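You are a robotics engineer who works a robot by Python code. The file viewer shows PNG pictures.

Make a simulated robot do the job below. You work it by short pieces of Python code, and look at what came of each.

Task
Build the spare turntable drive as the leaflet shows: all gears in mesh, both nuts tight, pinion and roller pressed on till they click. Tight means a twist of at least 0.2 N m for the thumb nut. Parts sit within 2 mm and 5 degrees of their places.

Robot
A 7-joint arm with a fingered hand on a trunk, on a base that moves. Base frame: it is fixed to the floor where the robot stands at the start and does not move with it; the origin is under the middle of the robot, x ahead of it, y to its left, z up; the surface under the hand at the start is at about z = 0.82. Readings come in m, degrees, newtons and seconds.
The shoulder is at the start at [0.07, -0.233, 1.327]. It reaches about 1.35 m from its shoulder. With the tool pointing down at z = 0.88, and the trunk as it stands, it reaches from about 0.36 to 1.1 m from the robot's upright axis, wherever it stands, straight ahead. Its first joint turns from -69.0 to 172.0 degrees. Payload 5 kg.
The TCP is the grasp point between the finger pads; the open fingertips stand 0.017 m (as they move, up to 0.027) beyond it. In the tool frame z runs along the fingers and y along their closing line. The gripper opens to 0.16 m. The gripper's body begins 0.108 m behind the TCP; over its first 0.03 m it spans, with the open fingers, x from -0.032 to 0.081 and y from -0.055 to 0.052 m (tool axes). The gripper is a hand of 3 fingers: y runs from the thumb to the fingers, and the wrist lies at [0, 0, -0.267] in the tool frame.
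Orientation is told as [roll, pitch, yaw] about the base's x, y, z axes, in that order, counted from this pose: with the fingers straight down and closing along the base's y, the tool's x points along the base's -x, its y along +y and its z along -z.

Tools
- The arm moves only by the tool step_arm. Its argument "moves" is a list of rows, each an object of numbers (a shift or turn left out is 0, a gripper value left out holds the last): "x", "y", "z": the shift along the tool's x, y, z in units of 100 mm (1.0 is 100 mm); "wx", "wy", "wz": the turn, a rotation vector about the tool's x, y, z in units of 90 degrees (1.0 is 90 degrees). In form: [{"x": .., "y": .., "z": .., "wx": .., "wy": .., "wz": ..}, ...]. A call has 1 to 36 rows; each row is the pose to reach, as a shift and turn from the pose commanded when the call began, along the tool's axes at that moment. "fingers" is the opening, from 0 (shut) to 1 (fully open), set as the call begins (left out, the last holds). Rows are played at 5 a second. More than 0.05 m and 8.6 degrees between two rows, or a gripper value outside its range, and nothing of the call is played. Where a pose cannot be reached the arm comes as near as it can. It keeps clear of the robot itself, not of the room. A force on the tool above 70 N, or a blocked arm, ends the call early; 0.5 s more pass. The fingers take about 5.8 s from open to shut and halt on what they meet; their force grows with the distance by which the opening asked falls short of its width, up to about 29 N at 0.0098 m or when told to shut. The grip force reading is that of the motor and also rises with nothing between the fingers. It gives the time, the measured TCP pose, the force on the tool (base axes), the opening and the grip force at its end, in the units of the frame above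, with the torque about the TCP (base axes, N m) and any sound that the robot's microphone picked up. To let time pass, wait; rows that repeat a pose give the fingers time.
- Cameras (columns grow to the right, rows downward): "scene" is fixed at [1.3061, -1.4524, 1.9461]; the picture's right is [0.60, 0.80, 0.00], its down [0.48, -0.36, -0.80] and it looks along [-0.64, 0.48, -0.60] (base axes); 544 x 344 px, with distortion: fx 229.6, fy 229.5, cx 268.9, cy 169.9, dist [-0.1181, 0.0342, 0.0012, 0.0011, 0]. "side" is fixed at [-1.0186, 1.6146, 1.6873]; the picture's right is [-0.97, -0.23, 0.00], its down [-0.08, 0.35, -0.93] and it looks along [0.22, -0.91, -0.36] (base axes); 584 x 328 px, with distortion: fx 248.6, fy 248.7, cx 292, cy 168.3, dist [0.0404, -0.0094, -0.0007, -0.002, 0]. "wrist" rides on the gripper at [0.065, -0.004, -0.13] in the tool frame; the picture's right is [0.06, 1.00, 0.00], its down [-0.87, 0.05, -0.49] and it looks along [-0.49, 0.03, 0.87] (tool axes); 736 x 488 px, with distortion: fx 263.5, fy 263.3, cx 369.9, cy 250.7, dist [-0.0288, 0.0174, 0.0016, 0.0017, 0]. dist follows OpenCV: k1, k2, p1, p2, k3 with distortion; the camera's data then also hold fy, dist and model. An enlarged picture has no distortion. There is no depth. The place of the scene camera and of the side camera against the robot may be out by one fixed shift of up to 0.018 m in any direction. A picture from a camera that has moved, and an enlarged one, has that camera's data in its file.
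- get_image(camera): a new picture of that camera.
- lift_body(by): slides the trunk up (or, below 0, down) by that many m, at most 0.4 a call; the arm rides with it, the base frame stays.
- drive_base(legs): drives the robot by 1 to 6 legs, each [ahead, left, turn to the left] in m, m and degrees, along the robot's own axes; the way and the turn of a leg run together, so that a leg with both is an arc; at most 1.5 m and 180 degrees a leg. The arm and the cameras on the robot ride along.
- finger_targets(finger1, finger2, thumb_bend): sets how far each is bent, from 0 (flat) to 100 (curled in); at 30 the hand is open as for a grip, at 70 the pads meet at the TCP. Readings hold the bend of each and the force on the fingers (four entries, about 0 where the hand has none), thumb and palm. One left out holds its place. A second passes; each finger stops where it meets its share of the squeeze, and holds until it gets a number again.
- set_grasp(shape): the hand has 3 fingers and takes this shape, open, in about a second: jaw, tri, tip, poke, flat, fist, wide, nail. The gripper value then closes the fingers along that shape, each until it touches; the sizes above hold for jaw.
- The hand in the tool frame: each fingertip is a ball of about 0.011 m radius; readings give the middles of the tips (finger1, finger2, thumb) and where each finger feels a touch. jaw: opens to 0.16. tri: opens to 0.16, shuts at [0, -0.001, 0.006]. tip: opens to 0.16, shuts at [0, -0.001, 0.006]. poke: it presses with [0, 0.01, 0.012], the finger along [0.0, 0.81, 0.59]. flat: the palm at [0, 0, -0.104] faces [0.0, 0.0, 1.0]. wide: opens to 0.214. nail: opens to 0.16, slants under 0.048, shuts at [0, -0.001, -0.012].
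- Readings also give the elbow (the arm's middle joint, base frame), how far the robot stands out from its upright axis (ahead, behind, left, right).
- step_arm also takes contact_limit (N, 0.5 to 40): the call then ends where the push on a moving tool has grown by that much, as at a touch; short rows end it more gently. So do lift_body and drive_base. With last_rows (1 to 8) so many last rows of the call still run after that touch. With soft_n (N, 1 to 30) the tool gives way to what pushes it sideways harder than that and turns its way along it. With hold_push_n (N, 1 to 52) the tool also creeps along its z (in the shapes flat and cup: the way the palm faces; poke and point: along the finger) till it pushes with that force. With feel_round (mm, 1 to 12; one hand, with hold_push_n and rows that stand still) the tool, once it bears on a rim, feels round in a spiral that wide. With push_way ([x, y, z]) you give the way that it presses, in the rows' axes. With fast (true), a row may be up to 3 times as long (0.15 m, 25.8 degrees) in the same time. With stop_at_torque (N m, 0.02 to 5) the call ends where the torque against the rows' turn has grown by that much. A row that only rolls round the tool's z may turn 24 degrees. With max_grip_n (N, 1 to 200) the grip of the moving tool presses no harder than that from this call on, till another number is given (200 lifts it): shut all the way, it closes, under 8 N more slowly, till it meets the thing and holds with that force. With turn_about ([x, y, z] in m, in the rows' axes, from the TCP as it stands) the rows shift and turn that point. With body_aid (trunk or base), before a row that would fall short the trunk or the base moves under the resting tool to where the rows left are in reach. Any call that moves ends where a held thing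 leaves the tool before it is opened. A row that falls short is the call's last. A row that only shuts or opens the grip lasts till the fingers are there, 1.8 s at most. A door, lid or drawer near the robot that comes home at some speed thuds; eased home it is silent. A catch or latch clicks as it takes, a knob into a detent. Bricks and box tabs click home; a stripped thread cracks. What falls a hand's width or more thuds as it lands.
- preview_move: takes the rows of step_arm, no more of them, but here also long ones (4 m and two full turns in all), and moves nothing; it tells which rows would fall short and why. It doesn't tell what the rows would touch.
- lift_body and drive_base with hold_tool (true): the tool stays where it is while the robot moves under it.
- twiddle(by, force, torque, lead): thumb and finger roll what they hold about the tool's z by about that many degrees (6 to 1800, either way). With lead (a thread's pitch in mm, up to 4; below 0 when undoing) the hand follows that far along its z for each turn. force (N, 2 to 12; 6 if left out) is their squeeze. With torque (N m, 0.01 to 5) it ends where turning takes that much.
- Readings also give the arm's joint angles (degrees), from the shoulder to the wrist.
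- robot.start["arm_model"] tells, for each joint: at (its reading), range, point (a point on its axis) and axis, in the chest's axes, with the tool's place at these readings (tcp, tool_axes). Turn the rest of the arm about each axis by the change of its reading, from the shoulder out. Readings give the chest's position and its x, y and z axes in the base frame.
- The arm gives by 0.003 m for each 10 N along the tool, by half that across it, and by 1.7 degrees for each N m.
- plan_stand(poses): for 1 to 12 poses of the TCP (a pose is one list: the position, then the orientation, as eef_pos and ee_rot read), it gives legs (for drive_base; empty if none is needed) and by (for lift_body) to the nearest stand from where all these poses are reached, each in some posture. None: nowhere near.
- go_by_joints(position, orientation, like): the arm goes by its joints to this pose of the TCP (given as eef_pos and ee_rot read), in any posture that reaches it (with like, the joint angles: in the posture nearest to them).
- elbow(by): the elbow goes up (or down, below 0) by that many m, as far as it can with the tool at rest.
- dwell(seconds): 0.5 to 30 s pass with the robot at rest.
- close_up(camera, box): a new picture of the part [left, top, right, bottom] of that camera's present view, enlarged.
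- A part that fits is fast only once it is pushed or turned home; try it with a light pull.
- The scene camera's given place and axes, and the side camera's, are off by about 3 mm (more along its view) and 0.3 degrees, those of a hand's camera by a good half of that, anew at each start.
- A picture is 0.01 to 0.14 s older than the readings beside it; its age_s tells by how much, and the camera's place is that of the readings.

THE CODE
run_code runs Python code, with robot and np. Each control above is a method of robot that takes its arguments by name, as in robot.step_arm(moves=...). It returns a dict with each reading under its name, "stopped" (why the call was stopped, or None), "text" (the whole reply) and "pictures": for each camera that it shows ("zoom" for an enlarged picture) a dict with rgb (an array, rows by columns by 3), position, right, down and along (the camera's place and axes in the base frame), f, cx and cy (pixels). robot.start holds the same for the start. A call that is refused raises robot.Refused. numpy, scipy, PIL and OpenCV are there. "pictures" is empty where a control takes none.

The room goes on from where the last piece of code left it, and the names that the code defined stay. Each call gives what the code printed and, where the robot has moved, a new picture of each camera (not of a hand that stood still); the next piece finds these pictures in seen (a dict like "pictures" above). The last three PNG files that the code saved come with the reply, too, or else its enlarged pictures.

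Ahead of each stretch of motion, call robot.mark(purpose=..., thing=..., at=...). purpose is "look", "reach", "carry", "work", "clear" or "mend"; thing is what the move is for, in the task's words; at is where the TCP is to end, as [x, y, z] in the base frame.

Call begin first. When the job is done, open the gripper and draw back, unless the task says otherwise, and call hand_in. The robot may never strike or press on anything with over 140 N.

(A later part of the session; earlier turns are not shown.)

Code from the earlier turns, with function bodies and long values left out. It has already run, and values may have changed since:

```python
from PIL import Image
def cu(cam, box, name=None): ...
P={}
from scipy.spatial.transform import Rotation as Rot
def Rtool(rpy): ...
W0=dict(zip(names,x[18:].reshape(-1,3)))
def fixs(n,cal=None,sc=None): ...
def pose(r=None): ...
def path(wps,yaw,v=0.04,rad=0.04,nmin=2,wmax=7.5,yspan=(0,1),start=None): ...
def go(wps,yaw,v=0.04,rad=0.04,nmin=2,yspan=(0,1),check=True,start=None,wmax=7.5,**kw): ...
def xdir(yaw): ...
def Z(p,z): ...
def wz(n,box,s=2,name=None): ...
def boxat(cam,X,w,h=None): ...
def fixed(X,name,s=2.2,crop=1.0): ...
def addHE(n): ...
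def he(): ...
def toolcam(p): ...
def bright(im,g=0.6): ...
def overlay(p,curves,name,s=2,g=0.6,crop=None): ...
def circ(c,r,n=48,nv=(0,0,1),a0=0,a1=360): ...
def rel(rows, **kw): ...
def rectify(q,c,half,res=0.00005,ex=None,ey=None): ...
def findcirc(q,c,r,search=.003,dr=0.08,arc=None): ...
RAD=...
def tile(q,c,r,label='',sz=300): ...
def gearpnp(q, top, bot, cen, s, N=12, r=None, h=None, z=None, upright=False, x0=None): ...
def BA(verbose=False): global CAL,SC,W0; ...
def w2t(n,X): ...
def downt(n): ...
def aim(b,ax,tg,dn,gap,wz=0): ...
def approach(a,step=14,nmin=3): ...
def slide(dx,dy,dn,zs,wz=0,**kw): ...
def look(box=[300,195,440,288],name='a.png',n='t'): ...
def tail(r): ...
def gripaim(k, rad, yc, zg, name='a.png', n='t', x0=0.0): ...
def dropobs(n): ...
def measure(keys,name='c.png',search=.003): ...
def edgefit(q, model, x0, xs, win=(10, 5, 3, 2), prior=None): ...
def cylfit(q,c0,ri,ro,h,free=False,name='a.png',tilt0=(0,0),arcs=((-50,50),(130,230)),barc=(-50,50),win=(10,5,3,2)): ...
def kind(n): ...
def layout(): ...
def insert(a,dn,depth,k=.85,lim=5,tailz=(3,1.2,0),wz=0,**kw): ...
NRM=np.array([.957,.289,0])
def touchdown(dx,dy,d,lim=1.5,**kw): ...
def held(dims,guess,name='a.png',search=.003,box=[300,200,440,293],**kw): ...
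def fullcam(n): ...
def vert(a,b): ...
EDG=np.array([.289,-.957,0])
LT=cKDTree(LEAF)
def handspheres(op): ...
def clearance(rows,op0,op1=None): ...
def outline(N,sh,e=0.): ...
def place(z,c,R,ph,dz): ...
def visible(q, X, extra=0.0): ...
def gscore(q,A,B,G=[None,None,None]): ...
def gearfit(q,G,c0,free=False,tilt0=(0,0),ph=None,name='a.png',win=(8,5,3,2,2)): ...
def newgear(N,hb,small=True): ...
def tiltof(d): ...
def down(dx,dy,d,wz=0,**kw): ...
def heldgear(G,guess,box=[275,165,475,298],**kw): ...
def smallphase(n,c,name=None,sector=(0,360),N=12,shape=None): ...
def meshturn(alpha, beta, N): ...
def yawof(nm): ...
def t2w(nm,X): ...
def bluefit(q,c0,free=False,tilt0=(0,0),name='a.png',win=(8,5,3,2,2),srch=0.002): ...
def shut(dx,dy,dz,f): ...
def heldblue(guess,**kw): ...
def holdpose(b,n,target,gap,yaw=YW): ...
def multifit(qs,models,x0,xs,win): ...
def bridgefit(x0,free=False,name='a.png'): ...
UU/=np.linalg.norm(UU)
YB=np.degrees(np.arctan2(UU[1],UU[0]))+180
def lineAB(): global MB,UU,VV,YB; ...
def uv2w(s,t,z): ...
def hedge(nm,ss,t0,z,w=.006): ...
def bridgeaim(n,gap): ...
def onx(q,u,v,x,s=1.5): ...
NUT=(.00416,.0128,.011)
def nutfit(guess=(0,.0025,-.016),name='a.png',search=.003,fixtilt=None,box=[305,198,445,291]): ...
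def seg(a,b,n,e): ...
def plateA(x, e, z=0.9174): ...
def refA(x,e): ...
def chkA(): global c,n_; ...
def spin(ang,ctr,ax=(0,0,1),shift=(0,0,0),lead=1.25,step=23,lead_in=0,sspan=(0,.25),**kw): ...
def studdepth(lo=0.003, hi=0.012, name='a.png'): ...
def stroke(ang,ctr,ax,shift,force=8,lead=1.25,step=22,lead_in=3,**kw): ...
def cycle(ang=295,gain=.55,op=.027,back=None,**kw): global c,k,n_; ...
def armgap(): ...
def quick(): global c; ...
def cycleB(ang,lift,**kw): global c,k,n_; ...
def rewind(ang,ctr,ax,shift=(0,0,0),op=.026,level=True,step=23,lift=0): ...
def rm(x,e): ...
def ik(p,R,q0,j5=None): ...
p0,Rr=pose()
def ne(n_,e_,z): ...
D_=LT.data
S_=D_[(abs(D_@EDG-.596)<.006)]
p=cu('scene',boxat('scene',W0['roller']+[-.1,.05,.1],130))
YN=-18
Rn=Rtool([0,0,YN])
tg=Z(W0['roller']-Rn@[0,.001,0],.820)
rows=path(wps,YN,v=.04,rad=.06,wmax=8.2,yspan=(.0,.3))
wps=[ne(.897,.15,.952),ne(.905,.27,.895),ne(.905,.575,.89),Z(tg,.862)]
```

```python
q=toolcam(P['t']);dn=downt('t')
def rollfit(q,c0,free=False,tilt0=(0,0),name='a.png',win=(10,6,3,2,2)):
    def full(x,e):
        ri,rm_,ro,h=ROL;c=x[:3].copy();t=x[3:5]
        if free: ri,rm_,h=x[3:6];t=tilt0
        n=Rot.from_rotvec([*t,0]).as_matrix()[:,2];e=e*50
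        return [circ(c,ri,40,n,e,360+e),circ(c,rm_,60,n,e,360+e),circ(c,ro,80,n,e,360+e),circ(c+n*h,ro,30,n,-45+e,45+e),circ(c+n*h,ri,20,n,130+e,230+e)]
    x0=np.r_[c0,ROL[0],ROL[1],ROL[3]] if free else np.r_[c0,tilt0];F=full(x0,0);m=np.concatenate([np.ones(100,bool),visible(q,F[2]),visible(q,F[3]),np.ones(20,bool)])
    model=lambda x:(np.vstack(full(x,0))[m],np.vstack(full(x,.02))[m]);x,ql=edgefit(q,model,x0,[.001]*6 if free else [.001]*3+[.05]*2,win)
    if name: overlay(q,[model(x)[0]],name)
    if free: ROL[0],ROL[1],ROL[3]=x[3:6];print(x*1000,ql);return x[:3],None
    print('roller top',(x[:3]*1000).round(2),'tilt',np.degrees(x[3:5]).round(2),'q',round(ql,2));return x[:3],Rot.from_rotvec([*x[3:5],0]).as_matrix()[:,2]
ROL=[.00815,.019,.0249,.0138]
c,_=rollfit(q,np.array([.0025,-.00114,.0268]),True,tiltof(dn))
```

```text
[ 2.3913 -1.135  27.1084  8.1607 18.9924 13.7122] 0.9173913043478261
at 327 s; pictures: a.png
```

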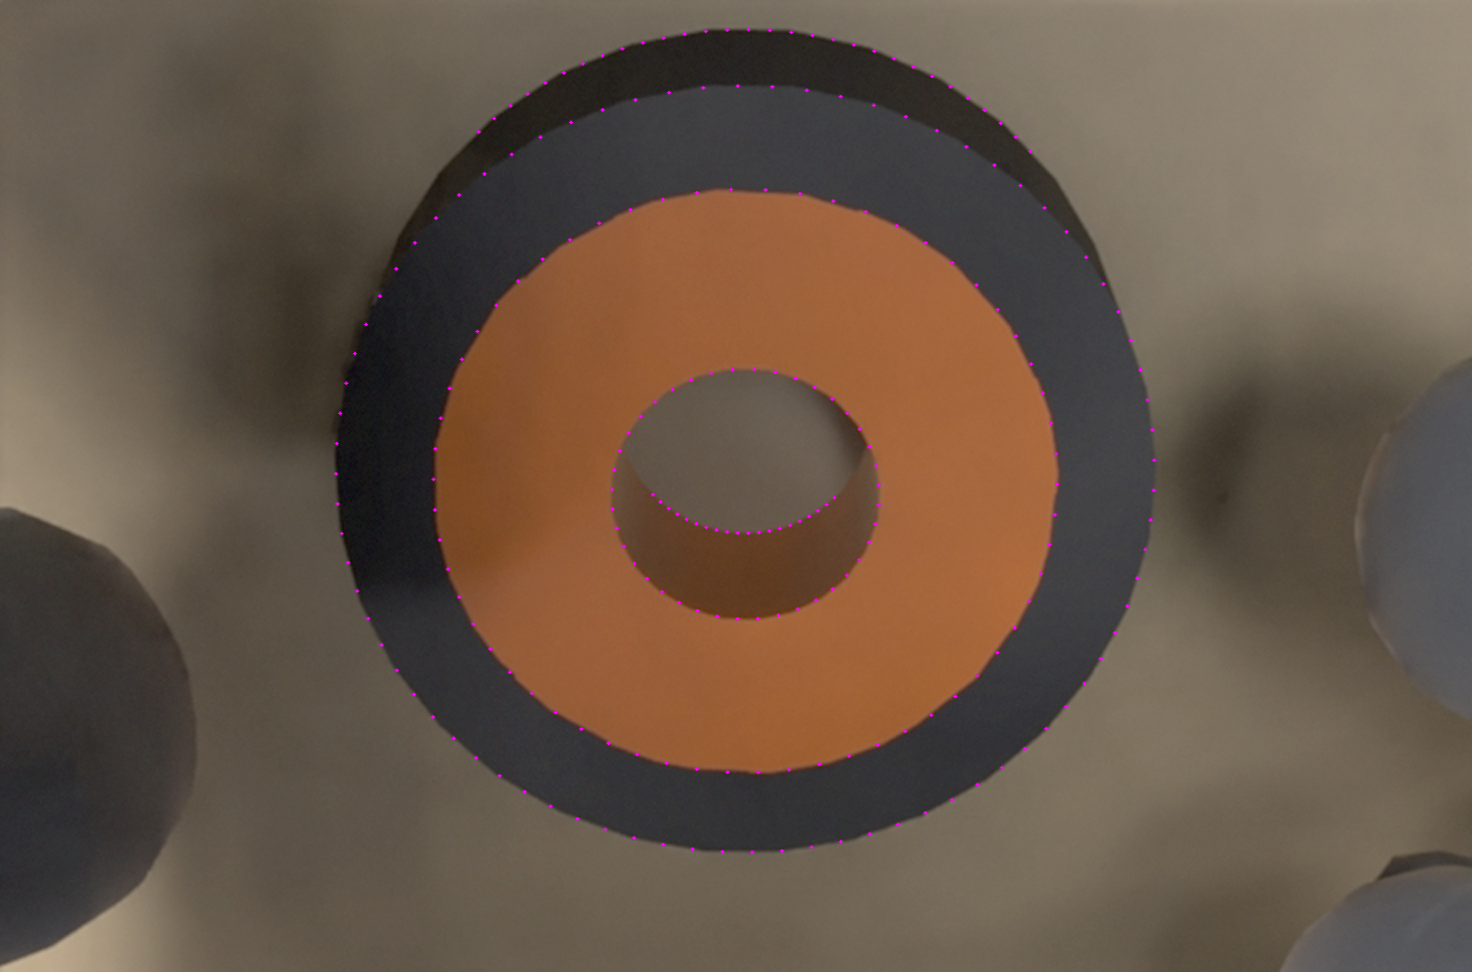

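```python
def rollnow(g,name='a.png',box=[285,183,465,302]):
    wz('t',box);q=toolcam(P['t']);c0,_=findcirc(q,np.array(g,float),ROL[1],.004,dr=.03);return rollfit(q,c0,name=name)
a=aim(np.array([0,.0006,-.0035]),[0,0,1],c,dn,0);print(a)
r=rel(approach(a,step=9,nmin=5),fingers=.0535/.16)
c,n_=rollnow((0,.0006,-.0035))
```

```text
[ 2.3916 -1.7518 30.6055  0.      0.2759  0.0047]
time=328.6 | eef_pos=[1.0451, -0.3213, 0.8305] | ee_rot=[-0.2, 0.0, -17.8] | contact_force=[-0.3, 0.0, 0.1] | wrist_torque=[-0.02, 0.02, 0.0] | opening=0.0538 | gripper_force=0.0 | bend=[60.0, 59.0, 43.0] | finger forces=[0.0, 0.0, 0.0, 0.1, 0.1, 0.1] | fingertips=[[0.0149, 0.0369, -0.0068], [-0.0154, 0.037, -0.0075], [-0.0003, -0.0384, -0.0097]] | joint angles=[23.5, 107.3, -92.0, 64.4, -28.3, 38.6, 75.4] | stopped= None
   extra {"joints allow a turn about the tool's z of": [130.0, -310.0]}
roller top [-1.23  0.77 -2.11] tilt [-0.18  0.02] q 0.95
at 329 s; pictures: scene, wrist, side, a.png
```

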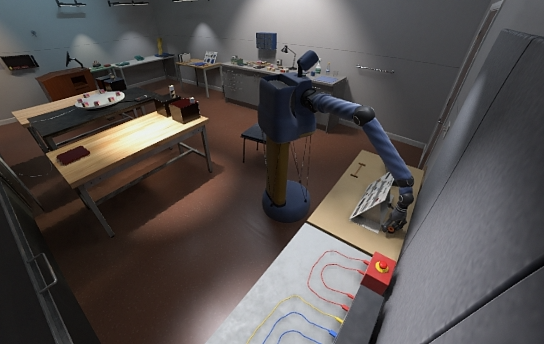

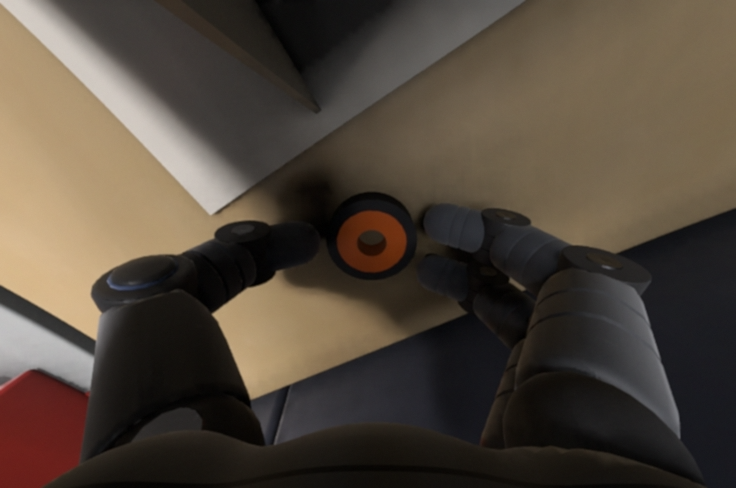

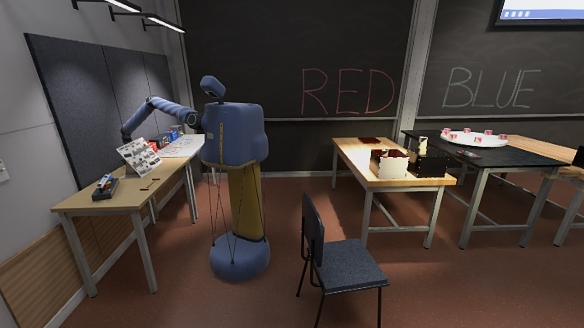

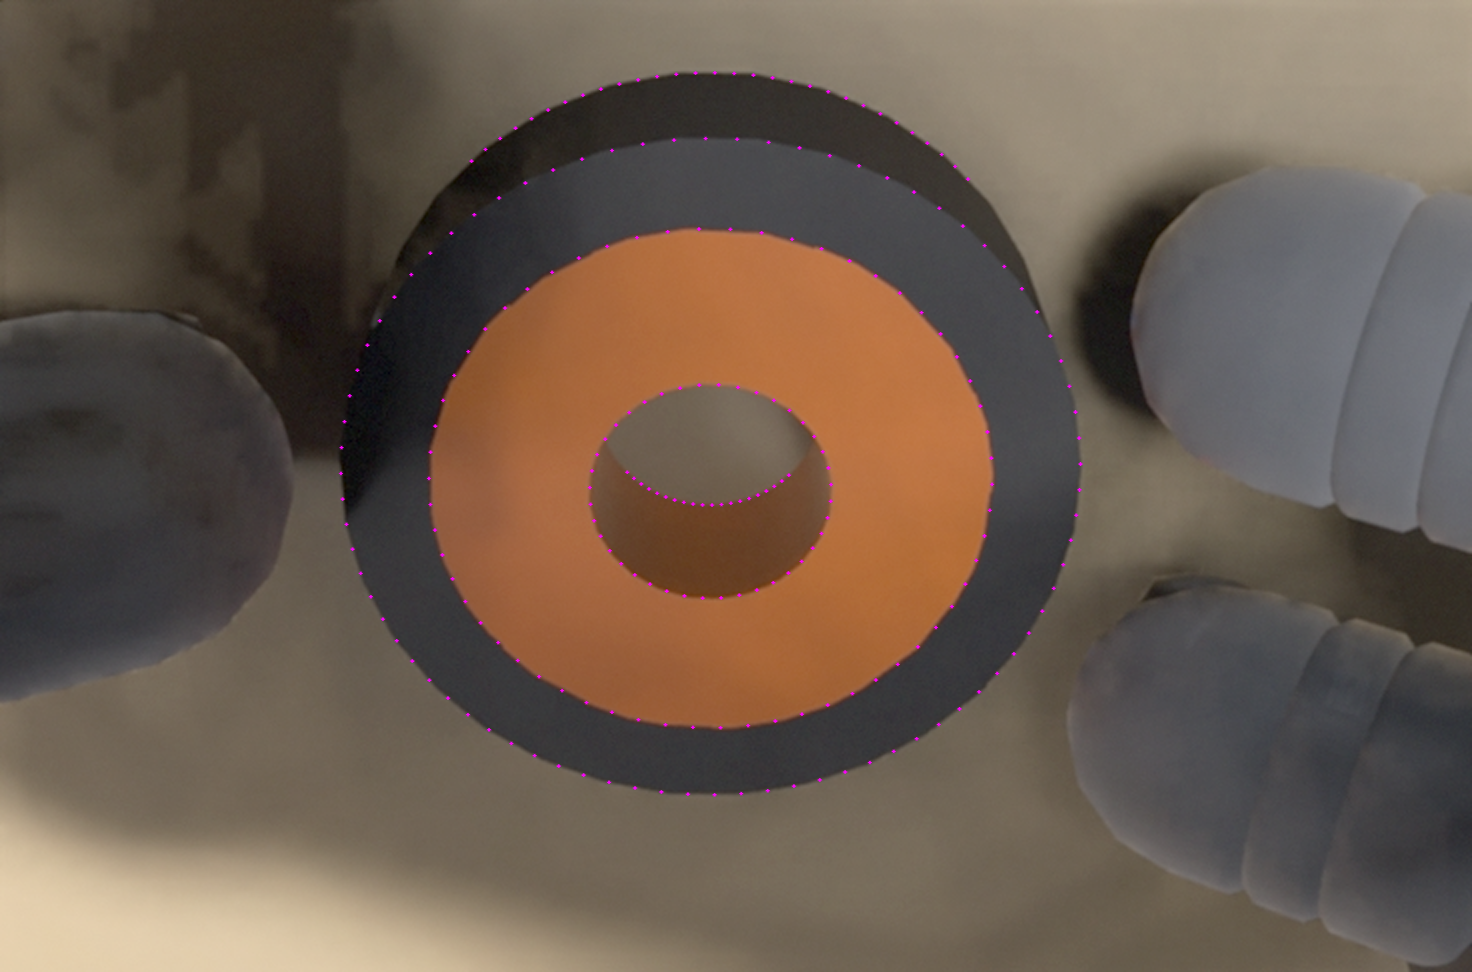

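```python
r=rel([[-.9,.3,z] for z in (1.5,5,8.5,10.7,12,13,14)],fingers=.048/.16,contact_limit=2)
c,n_=rollnow((0,.0005,-.0145))
```

```text
time=330.5 | eef_pos=[1.0455, -0.3211, 0.8189] | ee_rot=[-0.2, 0.0, -17.8] | contact_force=[0.0, 0.1, 1.1] | wrist_torque=[0.01, 0.02, 0.01] | opening=0.0483 | gripper_force=0.0 | bend=[62.0, 62.0, 46.0] | finger forces=[0.2, 0.0, 0.0, 0.0, 0.0, 0.0] | fingertips=[[0.0157, 0.0338, -0.0124], [-0.0151, 0.0338, -0.0124], [-0.0009, -0.0352, -0.0131]] | joint angles=[23.9, 106.3, -92.9, 63.5, -27.6, 38.6, 75.7] | stopped= stopped in row 7: the force on the tool changed by as much as was asked; the commanded pose now lies on the row's line, as far along as the tool got
   extra {"joints allow a turn about the tool's z of": [130.0, -310.0], 'stopped in row 7': "the force on the tool changed by as much as was asked; the commanded pose now lies on the row's line, as far along as the tool got"}
roller top [  0.19   2.43 -13.43] tilt [-0.16  0.13] q 0.94
at 330 s; pictures: scene, wrist, side, a.png
```

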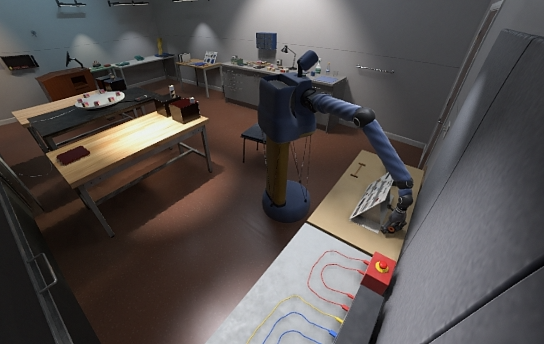

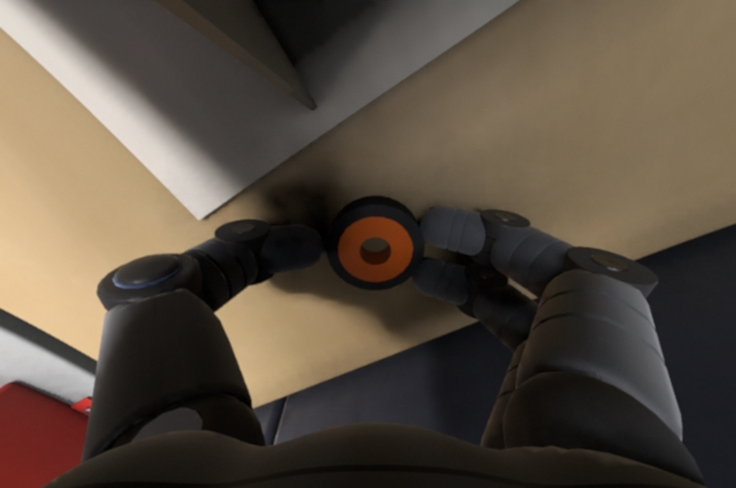

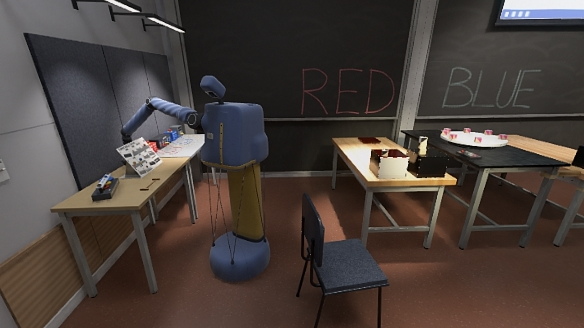

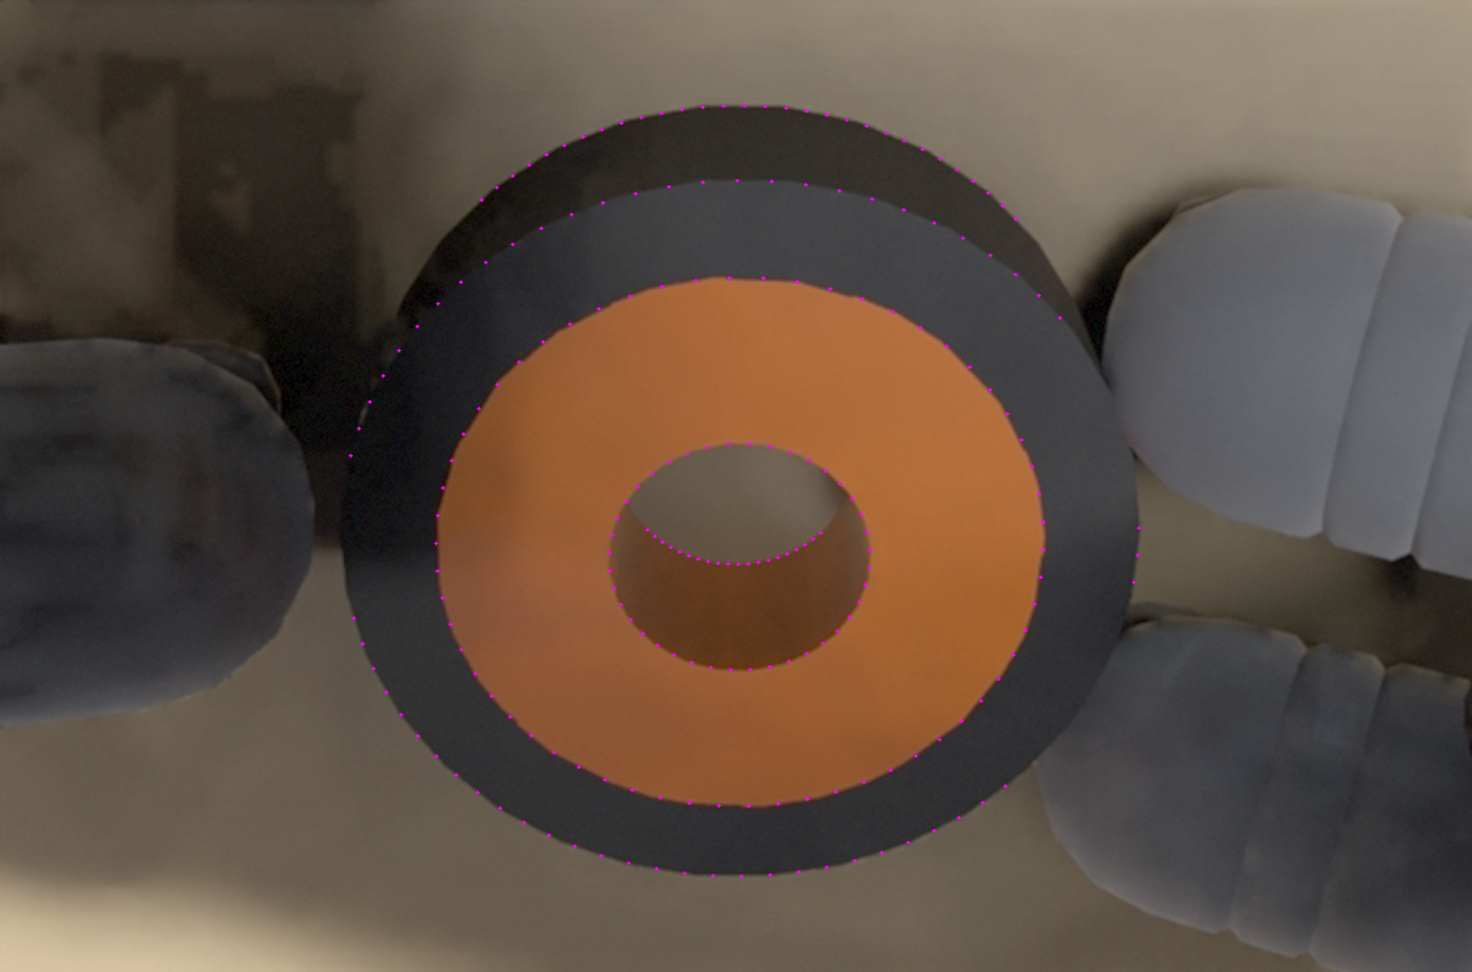

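```python
r=shut(0,1.2,1.3,12)
c,n_=rollnow((0,.0005,-.0145))
```

```text
time=331.7 | eef_pos=[1.0466, -0.3197, 0.82] | ee_rot=[-0.1, -0.1, -17.8] | contact_force=[1.0, 0.5, 1.6] | wrist_torque=[0.09, -0.05, -0.02] | opening=0.0398 | gripper_force=12.0 | bend=[65.0, 64.0, 51.0] | finger forces=[4.5, 7.1, 0.1, 0.0, 9.9, 0.1] | fingertips=[[0.0155, 0.0304, -0.0121], [-0.0145, 0.0304, -0.0111], [0.0003, -0.0318, -0.0137]] | joint angles=[24.0, 106.2, -92.9, 63.4, -27.6, 38.5, 75.7] | stopped= None
   extra {'mean force': [0.35, 0.65, 2.1], 'touch': [[0.0105, 0.0232, -0.0106], [-0.0142, 0.0225, -0.0098], [-0.0022, -0.0216, -0.0134]], "joints allow a turn about the tool's z of": [130.0, -310.0]}
roller top [  0.29   2.33 -14.03] tilt [0.33 0.3 ] q 0.91
at 332 s; pictures: scene, wrist, side, a.png
```

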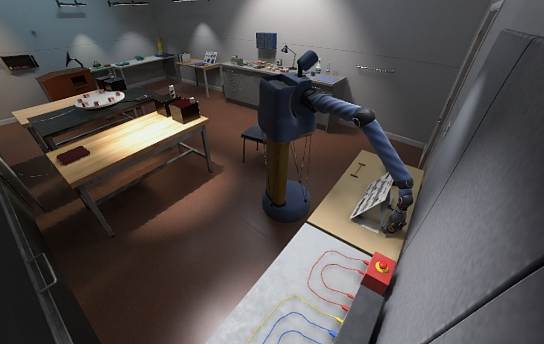

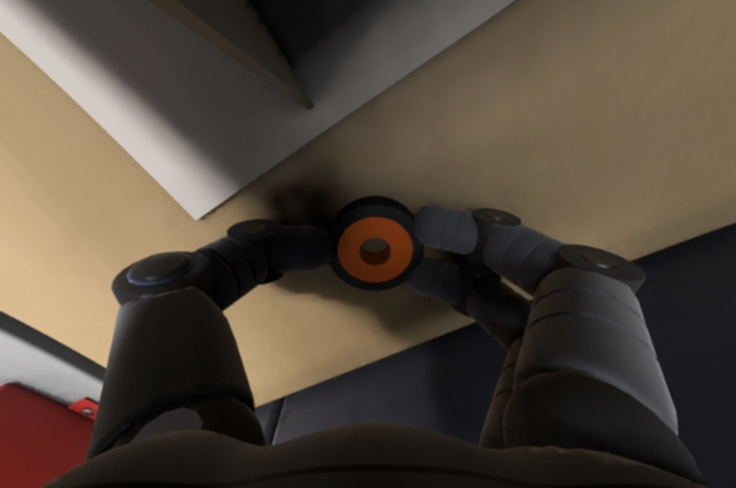

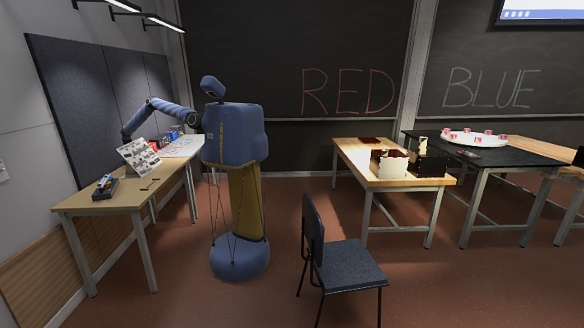

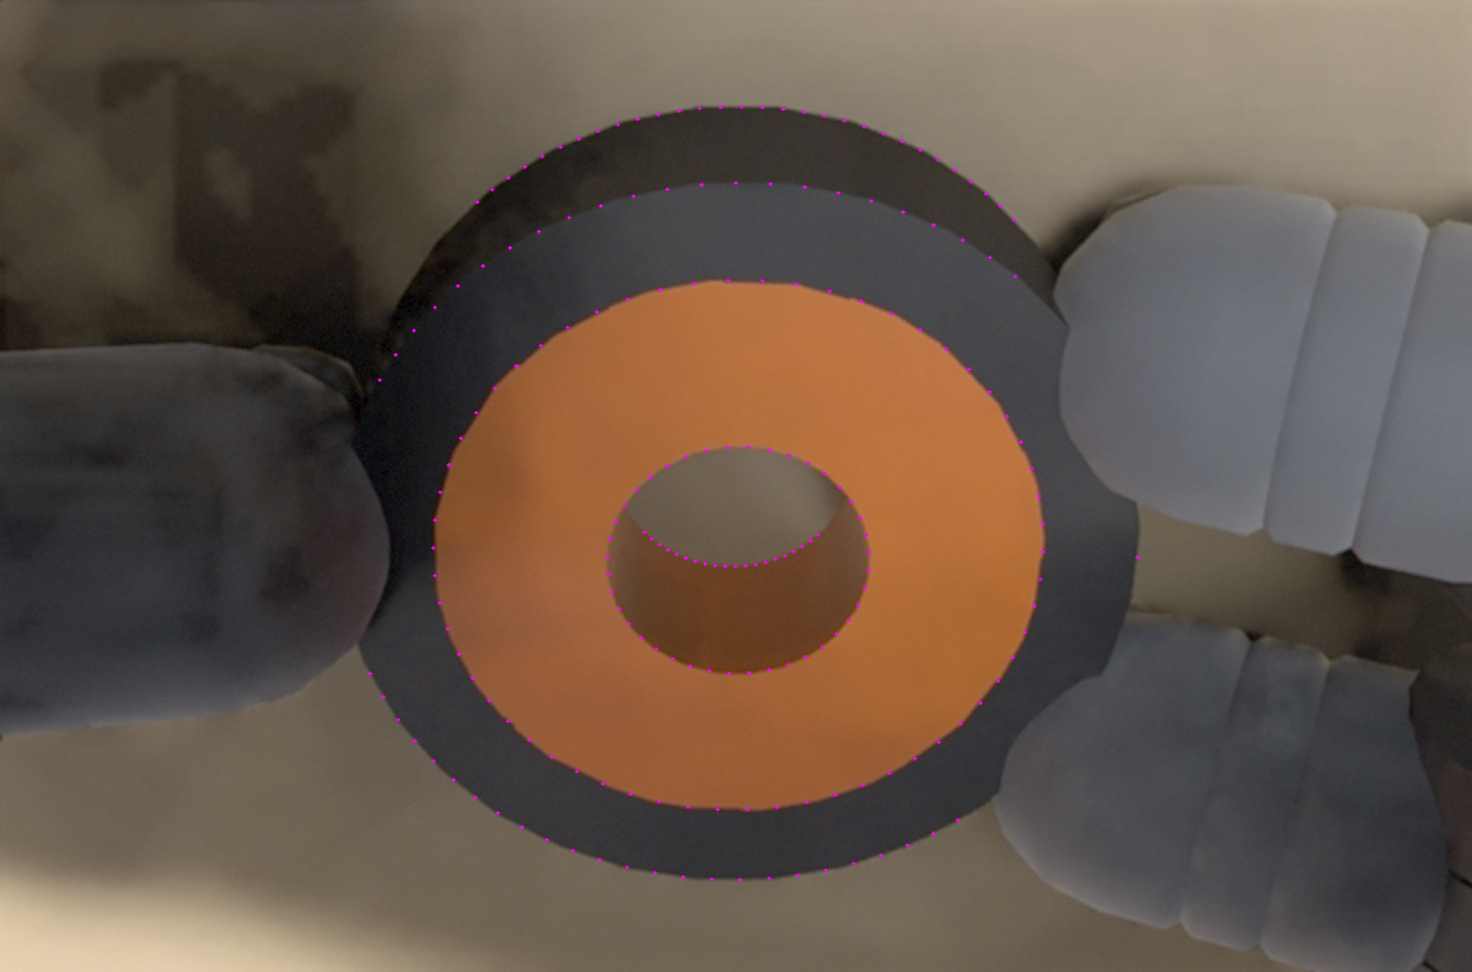

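```python
YN=YB-180;Rn=Rtool([0,0,YN]);b=c+n_*ROL[3]
tg=W0['shaft']-Rn@(b+[0,0,.014]);p0,Rr=pose()
wps=[ne(.905,.603,.882),ne(.905,.28,.895),ne(.895,.14,.968),Z(tg+UU*.012,.972),tg]
rows=path(wps,YN,v=.038,rad=.05,wmax=8.2,yspan=(.68,.95));print(len(rows));clearance(rows,.04)
print([np.round(p0+Rr@np.array([m['x'],m['y'],m['z']])/10,3).tolist() for m in rows[-11:]])
```

```text
20
leaf [35, 41, 43, 35, 44, 45, 44, 43, 42, 41, 39, 46, 50, 58, 65, 85, 113, 130, 143, 147] 
wall [32, 34, 36, 36, 36, 36, 36, 36, 36, 36, 37, 38, 41, 38, 40, 56, 80, 102, 114, 116] 
pins [422, 416, 397, 362, 326, 291, 256, 222, 190, 159, 131, 106, 86, 74, 60, 39, 37, 51, 40, 33] 
arm 45 q end [  9.  93. -15.  96. -84.   2. 136.]
[[0.96, -0.049, 0.893], [0.949, -0.014, 0.899], [0.937, 0.02, 0.91], [0.925, 0.051, 0.927], [0.913, 0.082, 0.944], [0.896, 0.112, 0.959], [0.869, 0.135, 0.968], [0.835, 0.15, 0.97], [0.806, 0.164, 0.966], [0.792, 0.173, 0.954], [0.789, 0.176, 0.945]]
at 332 s; pictures: none, as the robot has not moved
```

```python
t_=robot.preview_move(moves=rows)['text'];print(t_);assert t_.startswith('every row')
robot.mark(purpose='carry',thing='roller',at=[float(tg[0]),float(tg[1]),.9195])
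r=go(wps,YN,v=.038,rad=.05,wmax=8.2,yspan=(.68,.95),fingers=0,max_grip_n=16)
c,n_=rollnow(c);o=measure(['pin2','pin1'])
```

```text
every row is in reach
fingertips at the last pose, as now bent (base frame): [[0.804, 0.207, 0.954], [0.823, 0.183, 0.954], [0.764, 0.158, 0.955]]
time=336.2 | eef_pos=[0.7881, 0.1786, 0.9418] | ee_rot=[-0.2, -0.1, -53.3] | contact_force=[0.6, 0.0, -0.1] | wrist_torque=[-0.03, 0.0, 0.04] | opening=0.0394 | gripper_force=16.8 | bend=[65.0, 64.0, 51.0] | finger forces=[5.7, 7.5, 0.1, 0.1, 13.2, 0.0] | fingertips=[[0.0155, 0.0304, -0.0121], [-0.0145, 0.0304, -0.0111], [0.0, -0.0311, -0.0135]] | joint angles=[-6.3, 103.9, -12.4, 98.9, -69.4, 10.5, 140.4] | stopped= None
   extra {'touch': [[0.0099, 0.0232, -0.0092], [-0.0131, 0.0228, -0.0114], [-0.0019, -0.0221, -0.0126]], "joints allow a turn about the tool's z of": [30.0, -340.0]}
roller top [  0.27   2.4  -14.19] tilt [0.48 0.32] q 0.91
w237 pin2 off [-0.64 -0.46  0.  ] r 2.82
w238 pin1 off [-0.75 -0.31  0.  ] r 2.81
at 336 s; pictures: scene, wrist, side, a.png, c.png
```

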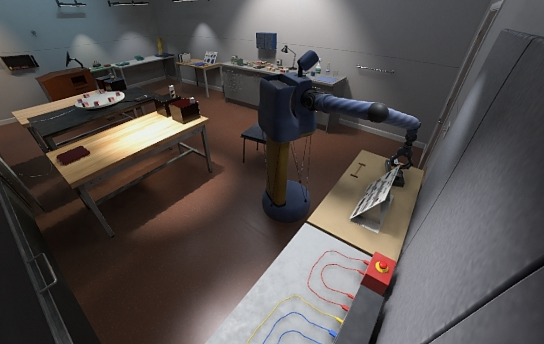

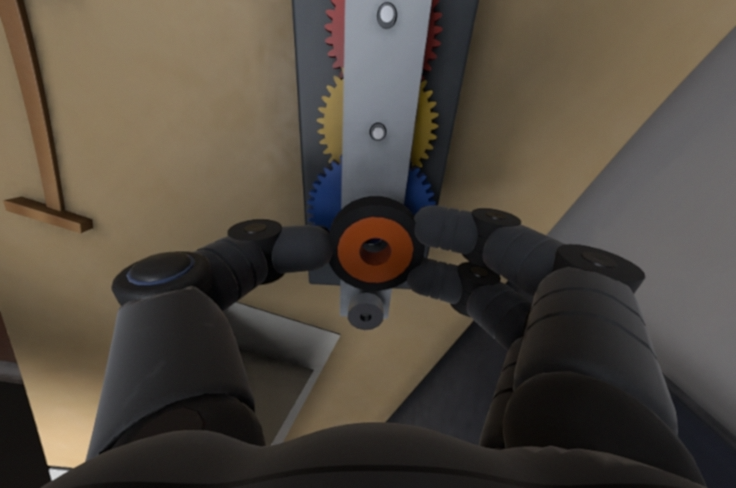

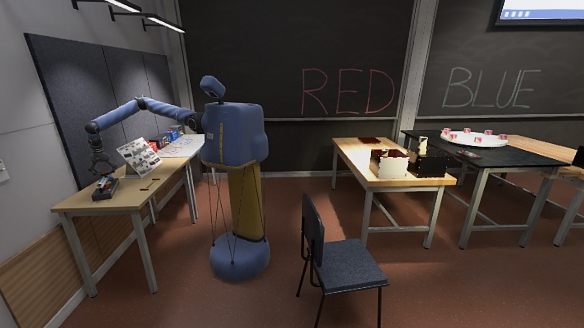

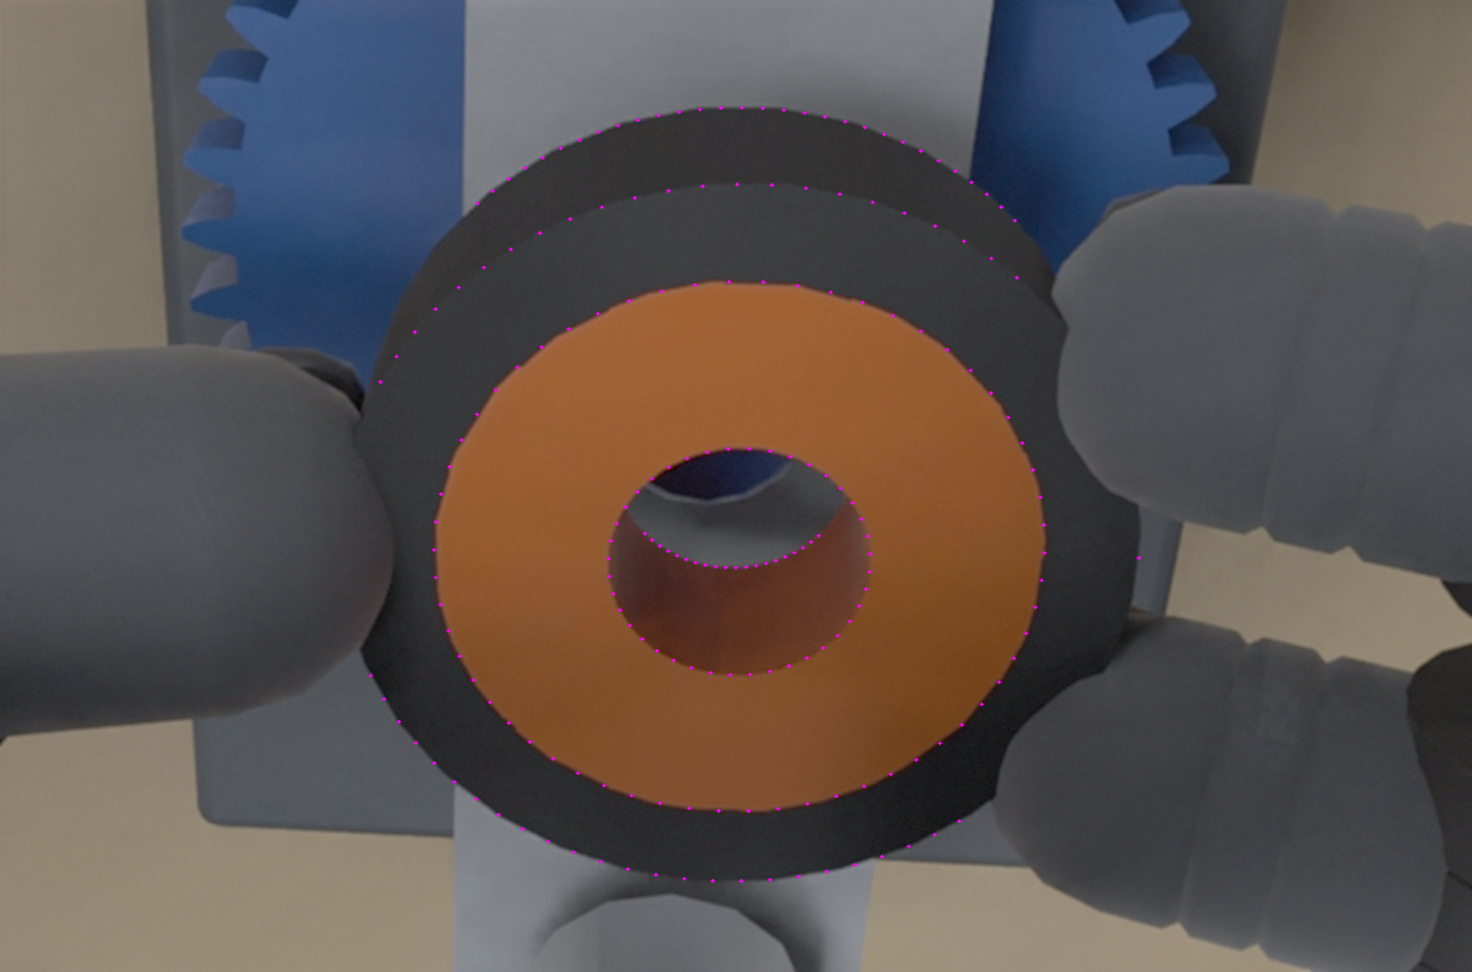

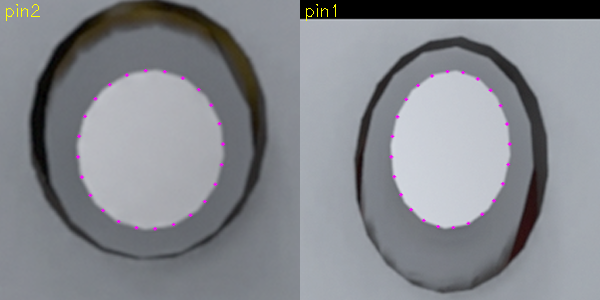

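```python
BA();n=o['pin2'][0]
def nutBoff():
    X=W0['studB']+[0,0,.0035];wz('nb',boxat('wrist',X,110),s=1);q=fixs('nb');cc,rr=findcirc(q,X,NUT[0],.003);print('nutB off',((cc-X)*1000).round(2),rr);return tile(q,cc,rr,'nutB')
nutBoff()
b=c+n_*ROL[3];a=aim(b,n_,w2t(n,W0['shaft']),downt(n),.0025);print(b,a,(W0['shaft']-W0['pin3'])*1000)
r=rel(approach(a,nmin=3))
o=measure(['pin2','pin1']);c,n_=rollnow(c)
```

```text
wrist [-0.5 -1.3 -0.2 -1.4  2.4  0.2] sd [0.3 0.9 1.5 0.8 0.9 0.8] worst [('studB', 'scA', 2.1), ('studB', 'sideB', 1.4), ('motor', 'scA', 1.2)] last [ 0.5 -0.1  0.5 -0.1  0.2  0.2]
nutB off [ 0.56 -0.81  0.  ] 0.004312725443431306
[ 0.0004  0.0023 -0.0005] [-2.0784 -1.5509  9.1746  0.0019 -0.6159 -0.1802] [-0.2918  0.1048 13.1184]
time=337.1 | eef_pos=[0.7899, 0.1766, 0.9324] | ee_rot=[0.3, -0.2, -53.3] | contact_force=[-0.9, 1.1, 1.0] | wrist_torque=[-0.02, 0.01, 0.03] | opening=0.0394 | gripper_force=16.4 | bend=[65.0, 64.0, 51.0] | finger forces=[5.7, 7.5, 0.0, 0.1, 13.2, 0.1] | fingertips=[[0.0155, 0.0304, -0.0121], [-0.0145, 0.0304, -0.0111], [0.0, -0.0311, -0.0135]] | joint angles=[-5.4, 103.4, -14.1, 99.4, -68.4, 9.1, 140.5] | stopped= None
   extra {'touch': [[0.0104, 0.0232, -0.009], [-0.0132, 0.0226, -0.0122], [-0.0017, -0.0221, -0.0131]], "joints allow a turn about the tool's z of": [30.0, -340.0]}
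w239 pin2 off [ 0.71 -0.92  0.  ] r 2.77
roller top [  0.31   2.52 -14.17] tilt [0.52 0.52] q 0.91
at 337 s; pictures: scene, wrist, side, c.png, a.png
```

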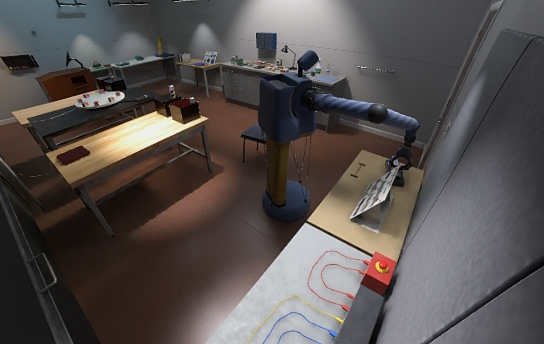

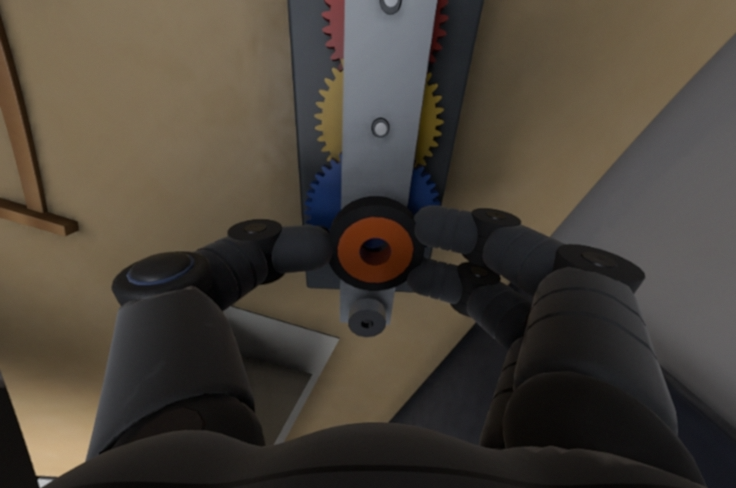

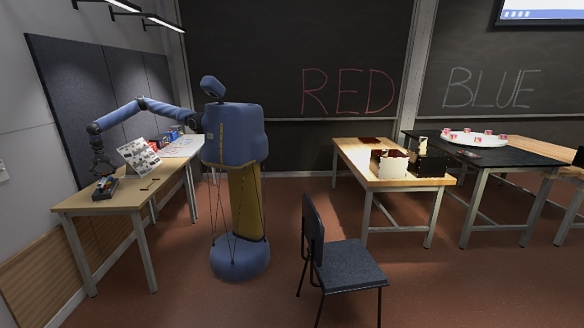

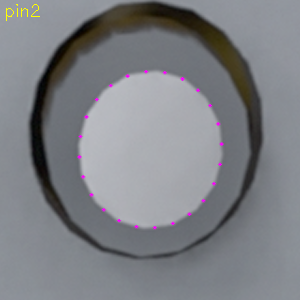

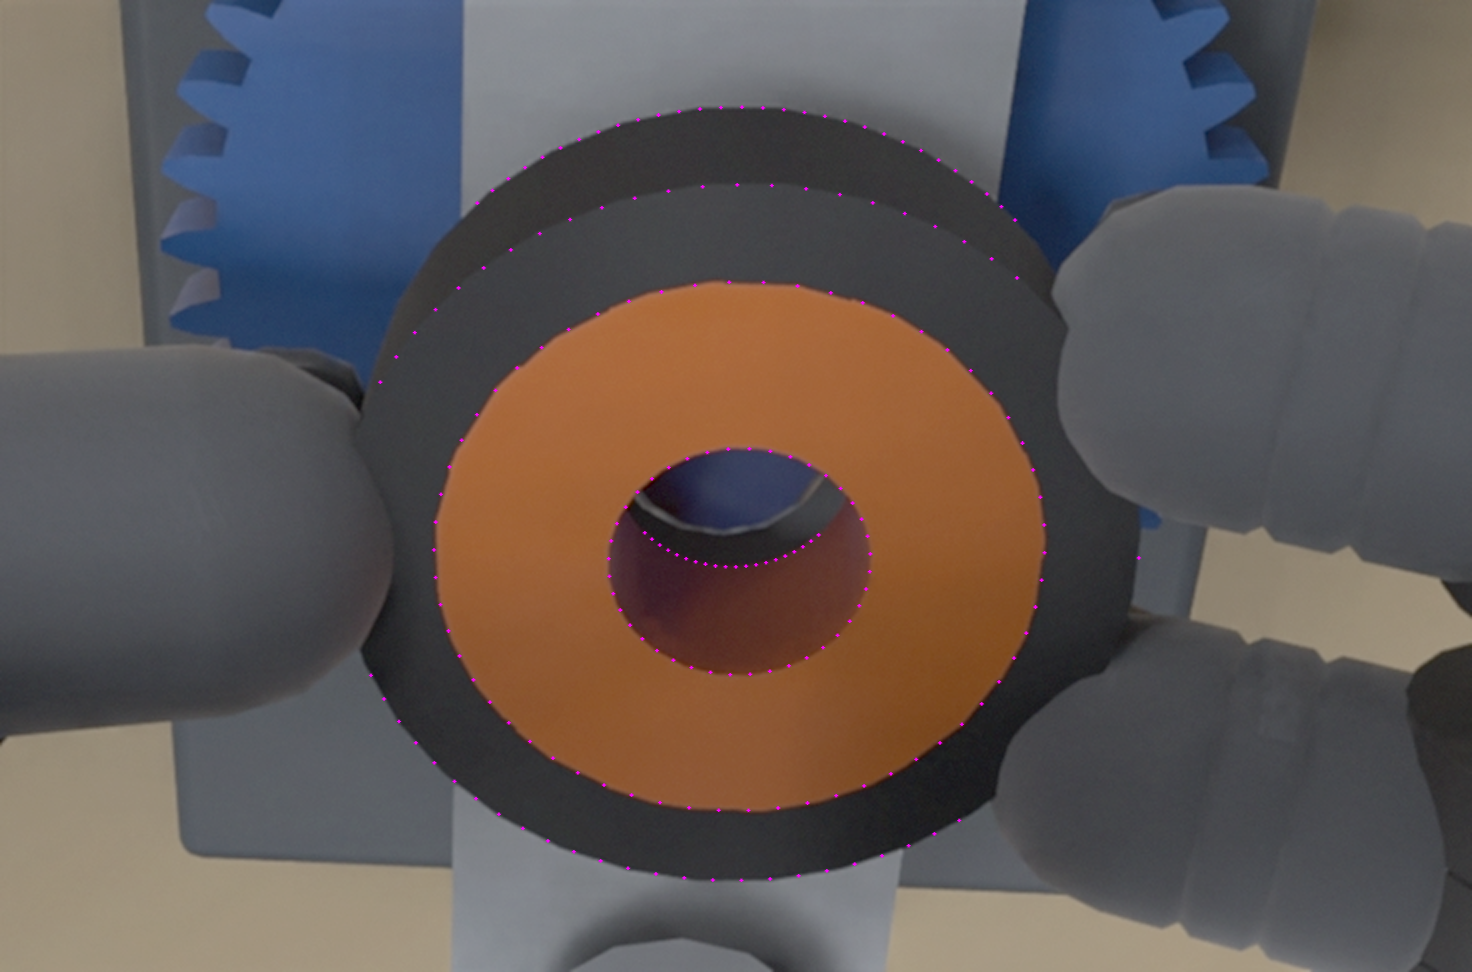

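```python
BA();n=o['pin2'][0];Image.fromarray(nutBoff()).save('b.png');dn=downt(n)
b=c+n_*ROL[3];st=w2t(n,W0['shaft']);a=aim(b,n_,st,dn,0);print(b,a,dn)
wz('s',[312,205,435,287]);q=toolcam(P['s']);overlay(q,[circ(st,.0067,24,dn,120,240),circ(st+dn*.0015,.00795,24,dn,120,240)],'a.png',s=4,crop=(1000,600,2000,1500))
```

```text
wrist [-0.5 -1.4 -0.2 -1.4  2.4  0.2] sd [0.2 0.9 1.5 0.8 0.9 0.8] worst [('studB', 'scA', 2.1), ('studB', 'sideB', 1.4), ('motor', 'scA', 1.2)] last [ 0.1 -0.9 -0.3  0.4  0.  -0. ]
nutB off [-0.43  0.39  0.  ] 0.004258234702000784
[ 0.0004  0.0024 -0.0005] [ 0.8334 -0.7669  0.3376 -0.0015 -0.0027 -0.1682] [ 0.0061 -0.0091  0.9999]
at 337 s; pictures: b.png, a.png
```

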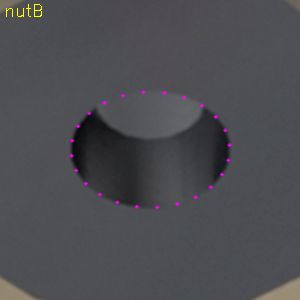

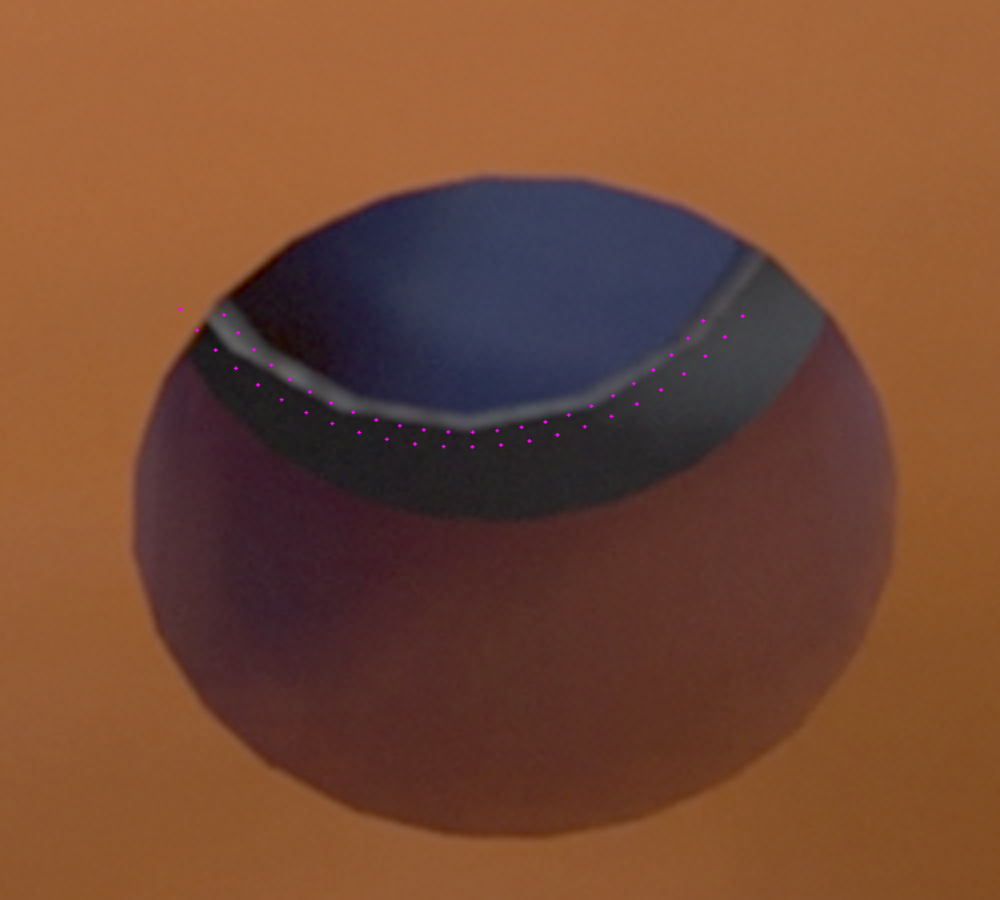

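```python
r=rel([[.65+dn[0]*z,-.55+dn[1]*z,z] for z in (0,.8,2,3.5,5.5,7.5,9.5,11,12.3,13.3)],contact_limit=5)
o=measure(['pin2']);c,n_=rollnow(c)
```

```text
time=339.4 | eef_pos=[0.788, 0.1751, 0.9201] | ee_rot=[0.3, -0.2, -53.3] | contact_force=[0.9, 1.6, 1.8] | wrist_torque=[0.02, -0.01, -0.01] | opening=0.0394 | gripper_force=15.2 | bend=[65.0, 64.0, 51.0] | finger forces=[6.6, 8.1, 0.1, 0.0, 12.9, 0.0] | fingertips=[[0.0155, 0.0304, -0.0121], [-0.0145, 0.0304, -0.0111], [0.0, -0.0311, -0.0135]] | joint angles=[-5.9, 102.6, -14.1, 99.3, -68.0, 8.2, 140.5] | stopped= None
   extra {'touch': [[0.0102, 0.0241, -0.0072], [-0.0132, 0.0228, -0.0122], [-0.002, -0.0219, -0.0129]], "joints allow a turn about the tool's z of": [30.0, -340.0]}
w240 pin2 off [-0.06  0.39  0.  ] r 2.78
roller top [  0.34   2.61 -14.22] tilt [0.54 0.46] q 0.85
at 339 s; pictures: scene, wrist, side, c.png, a.png
```

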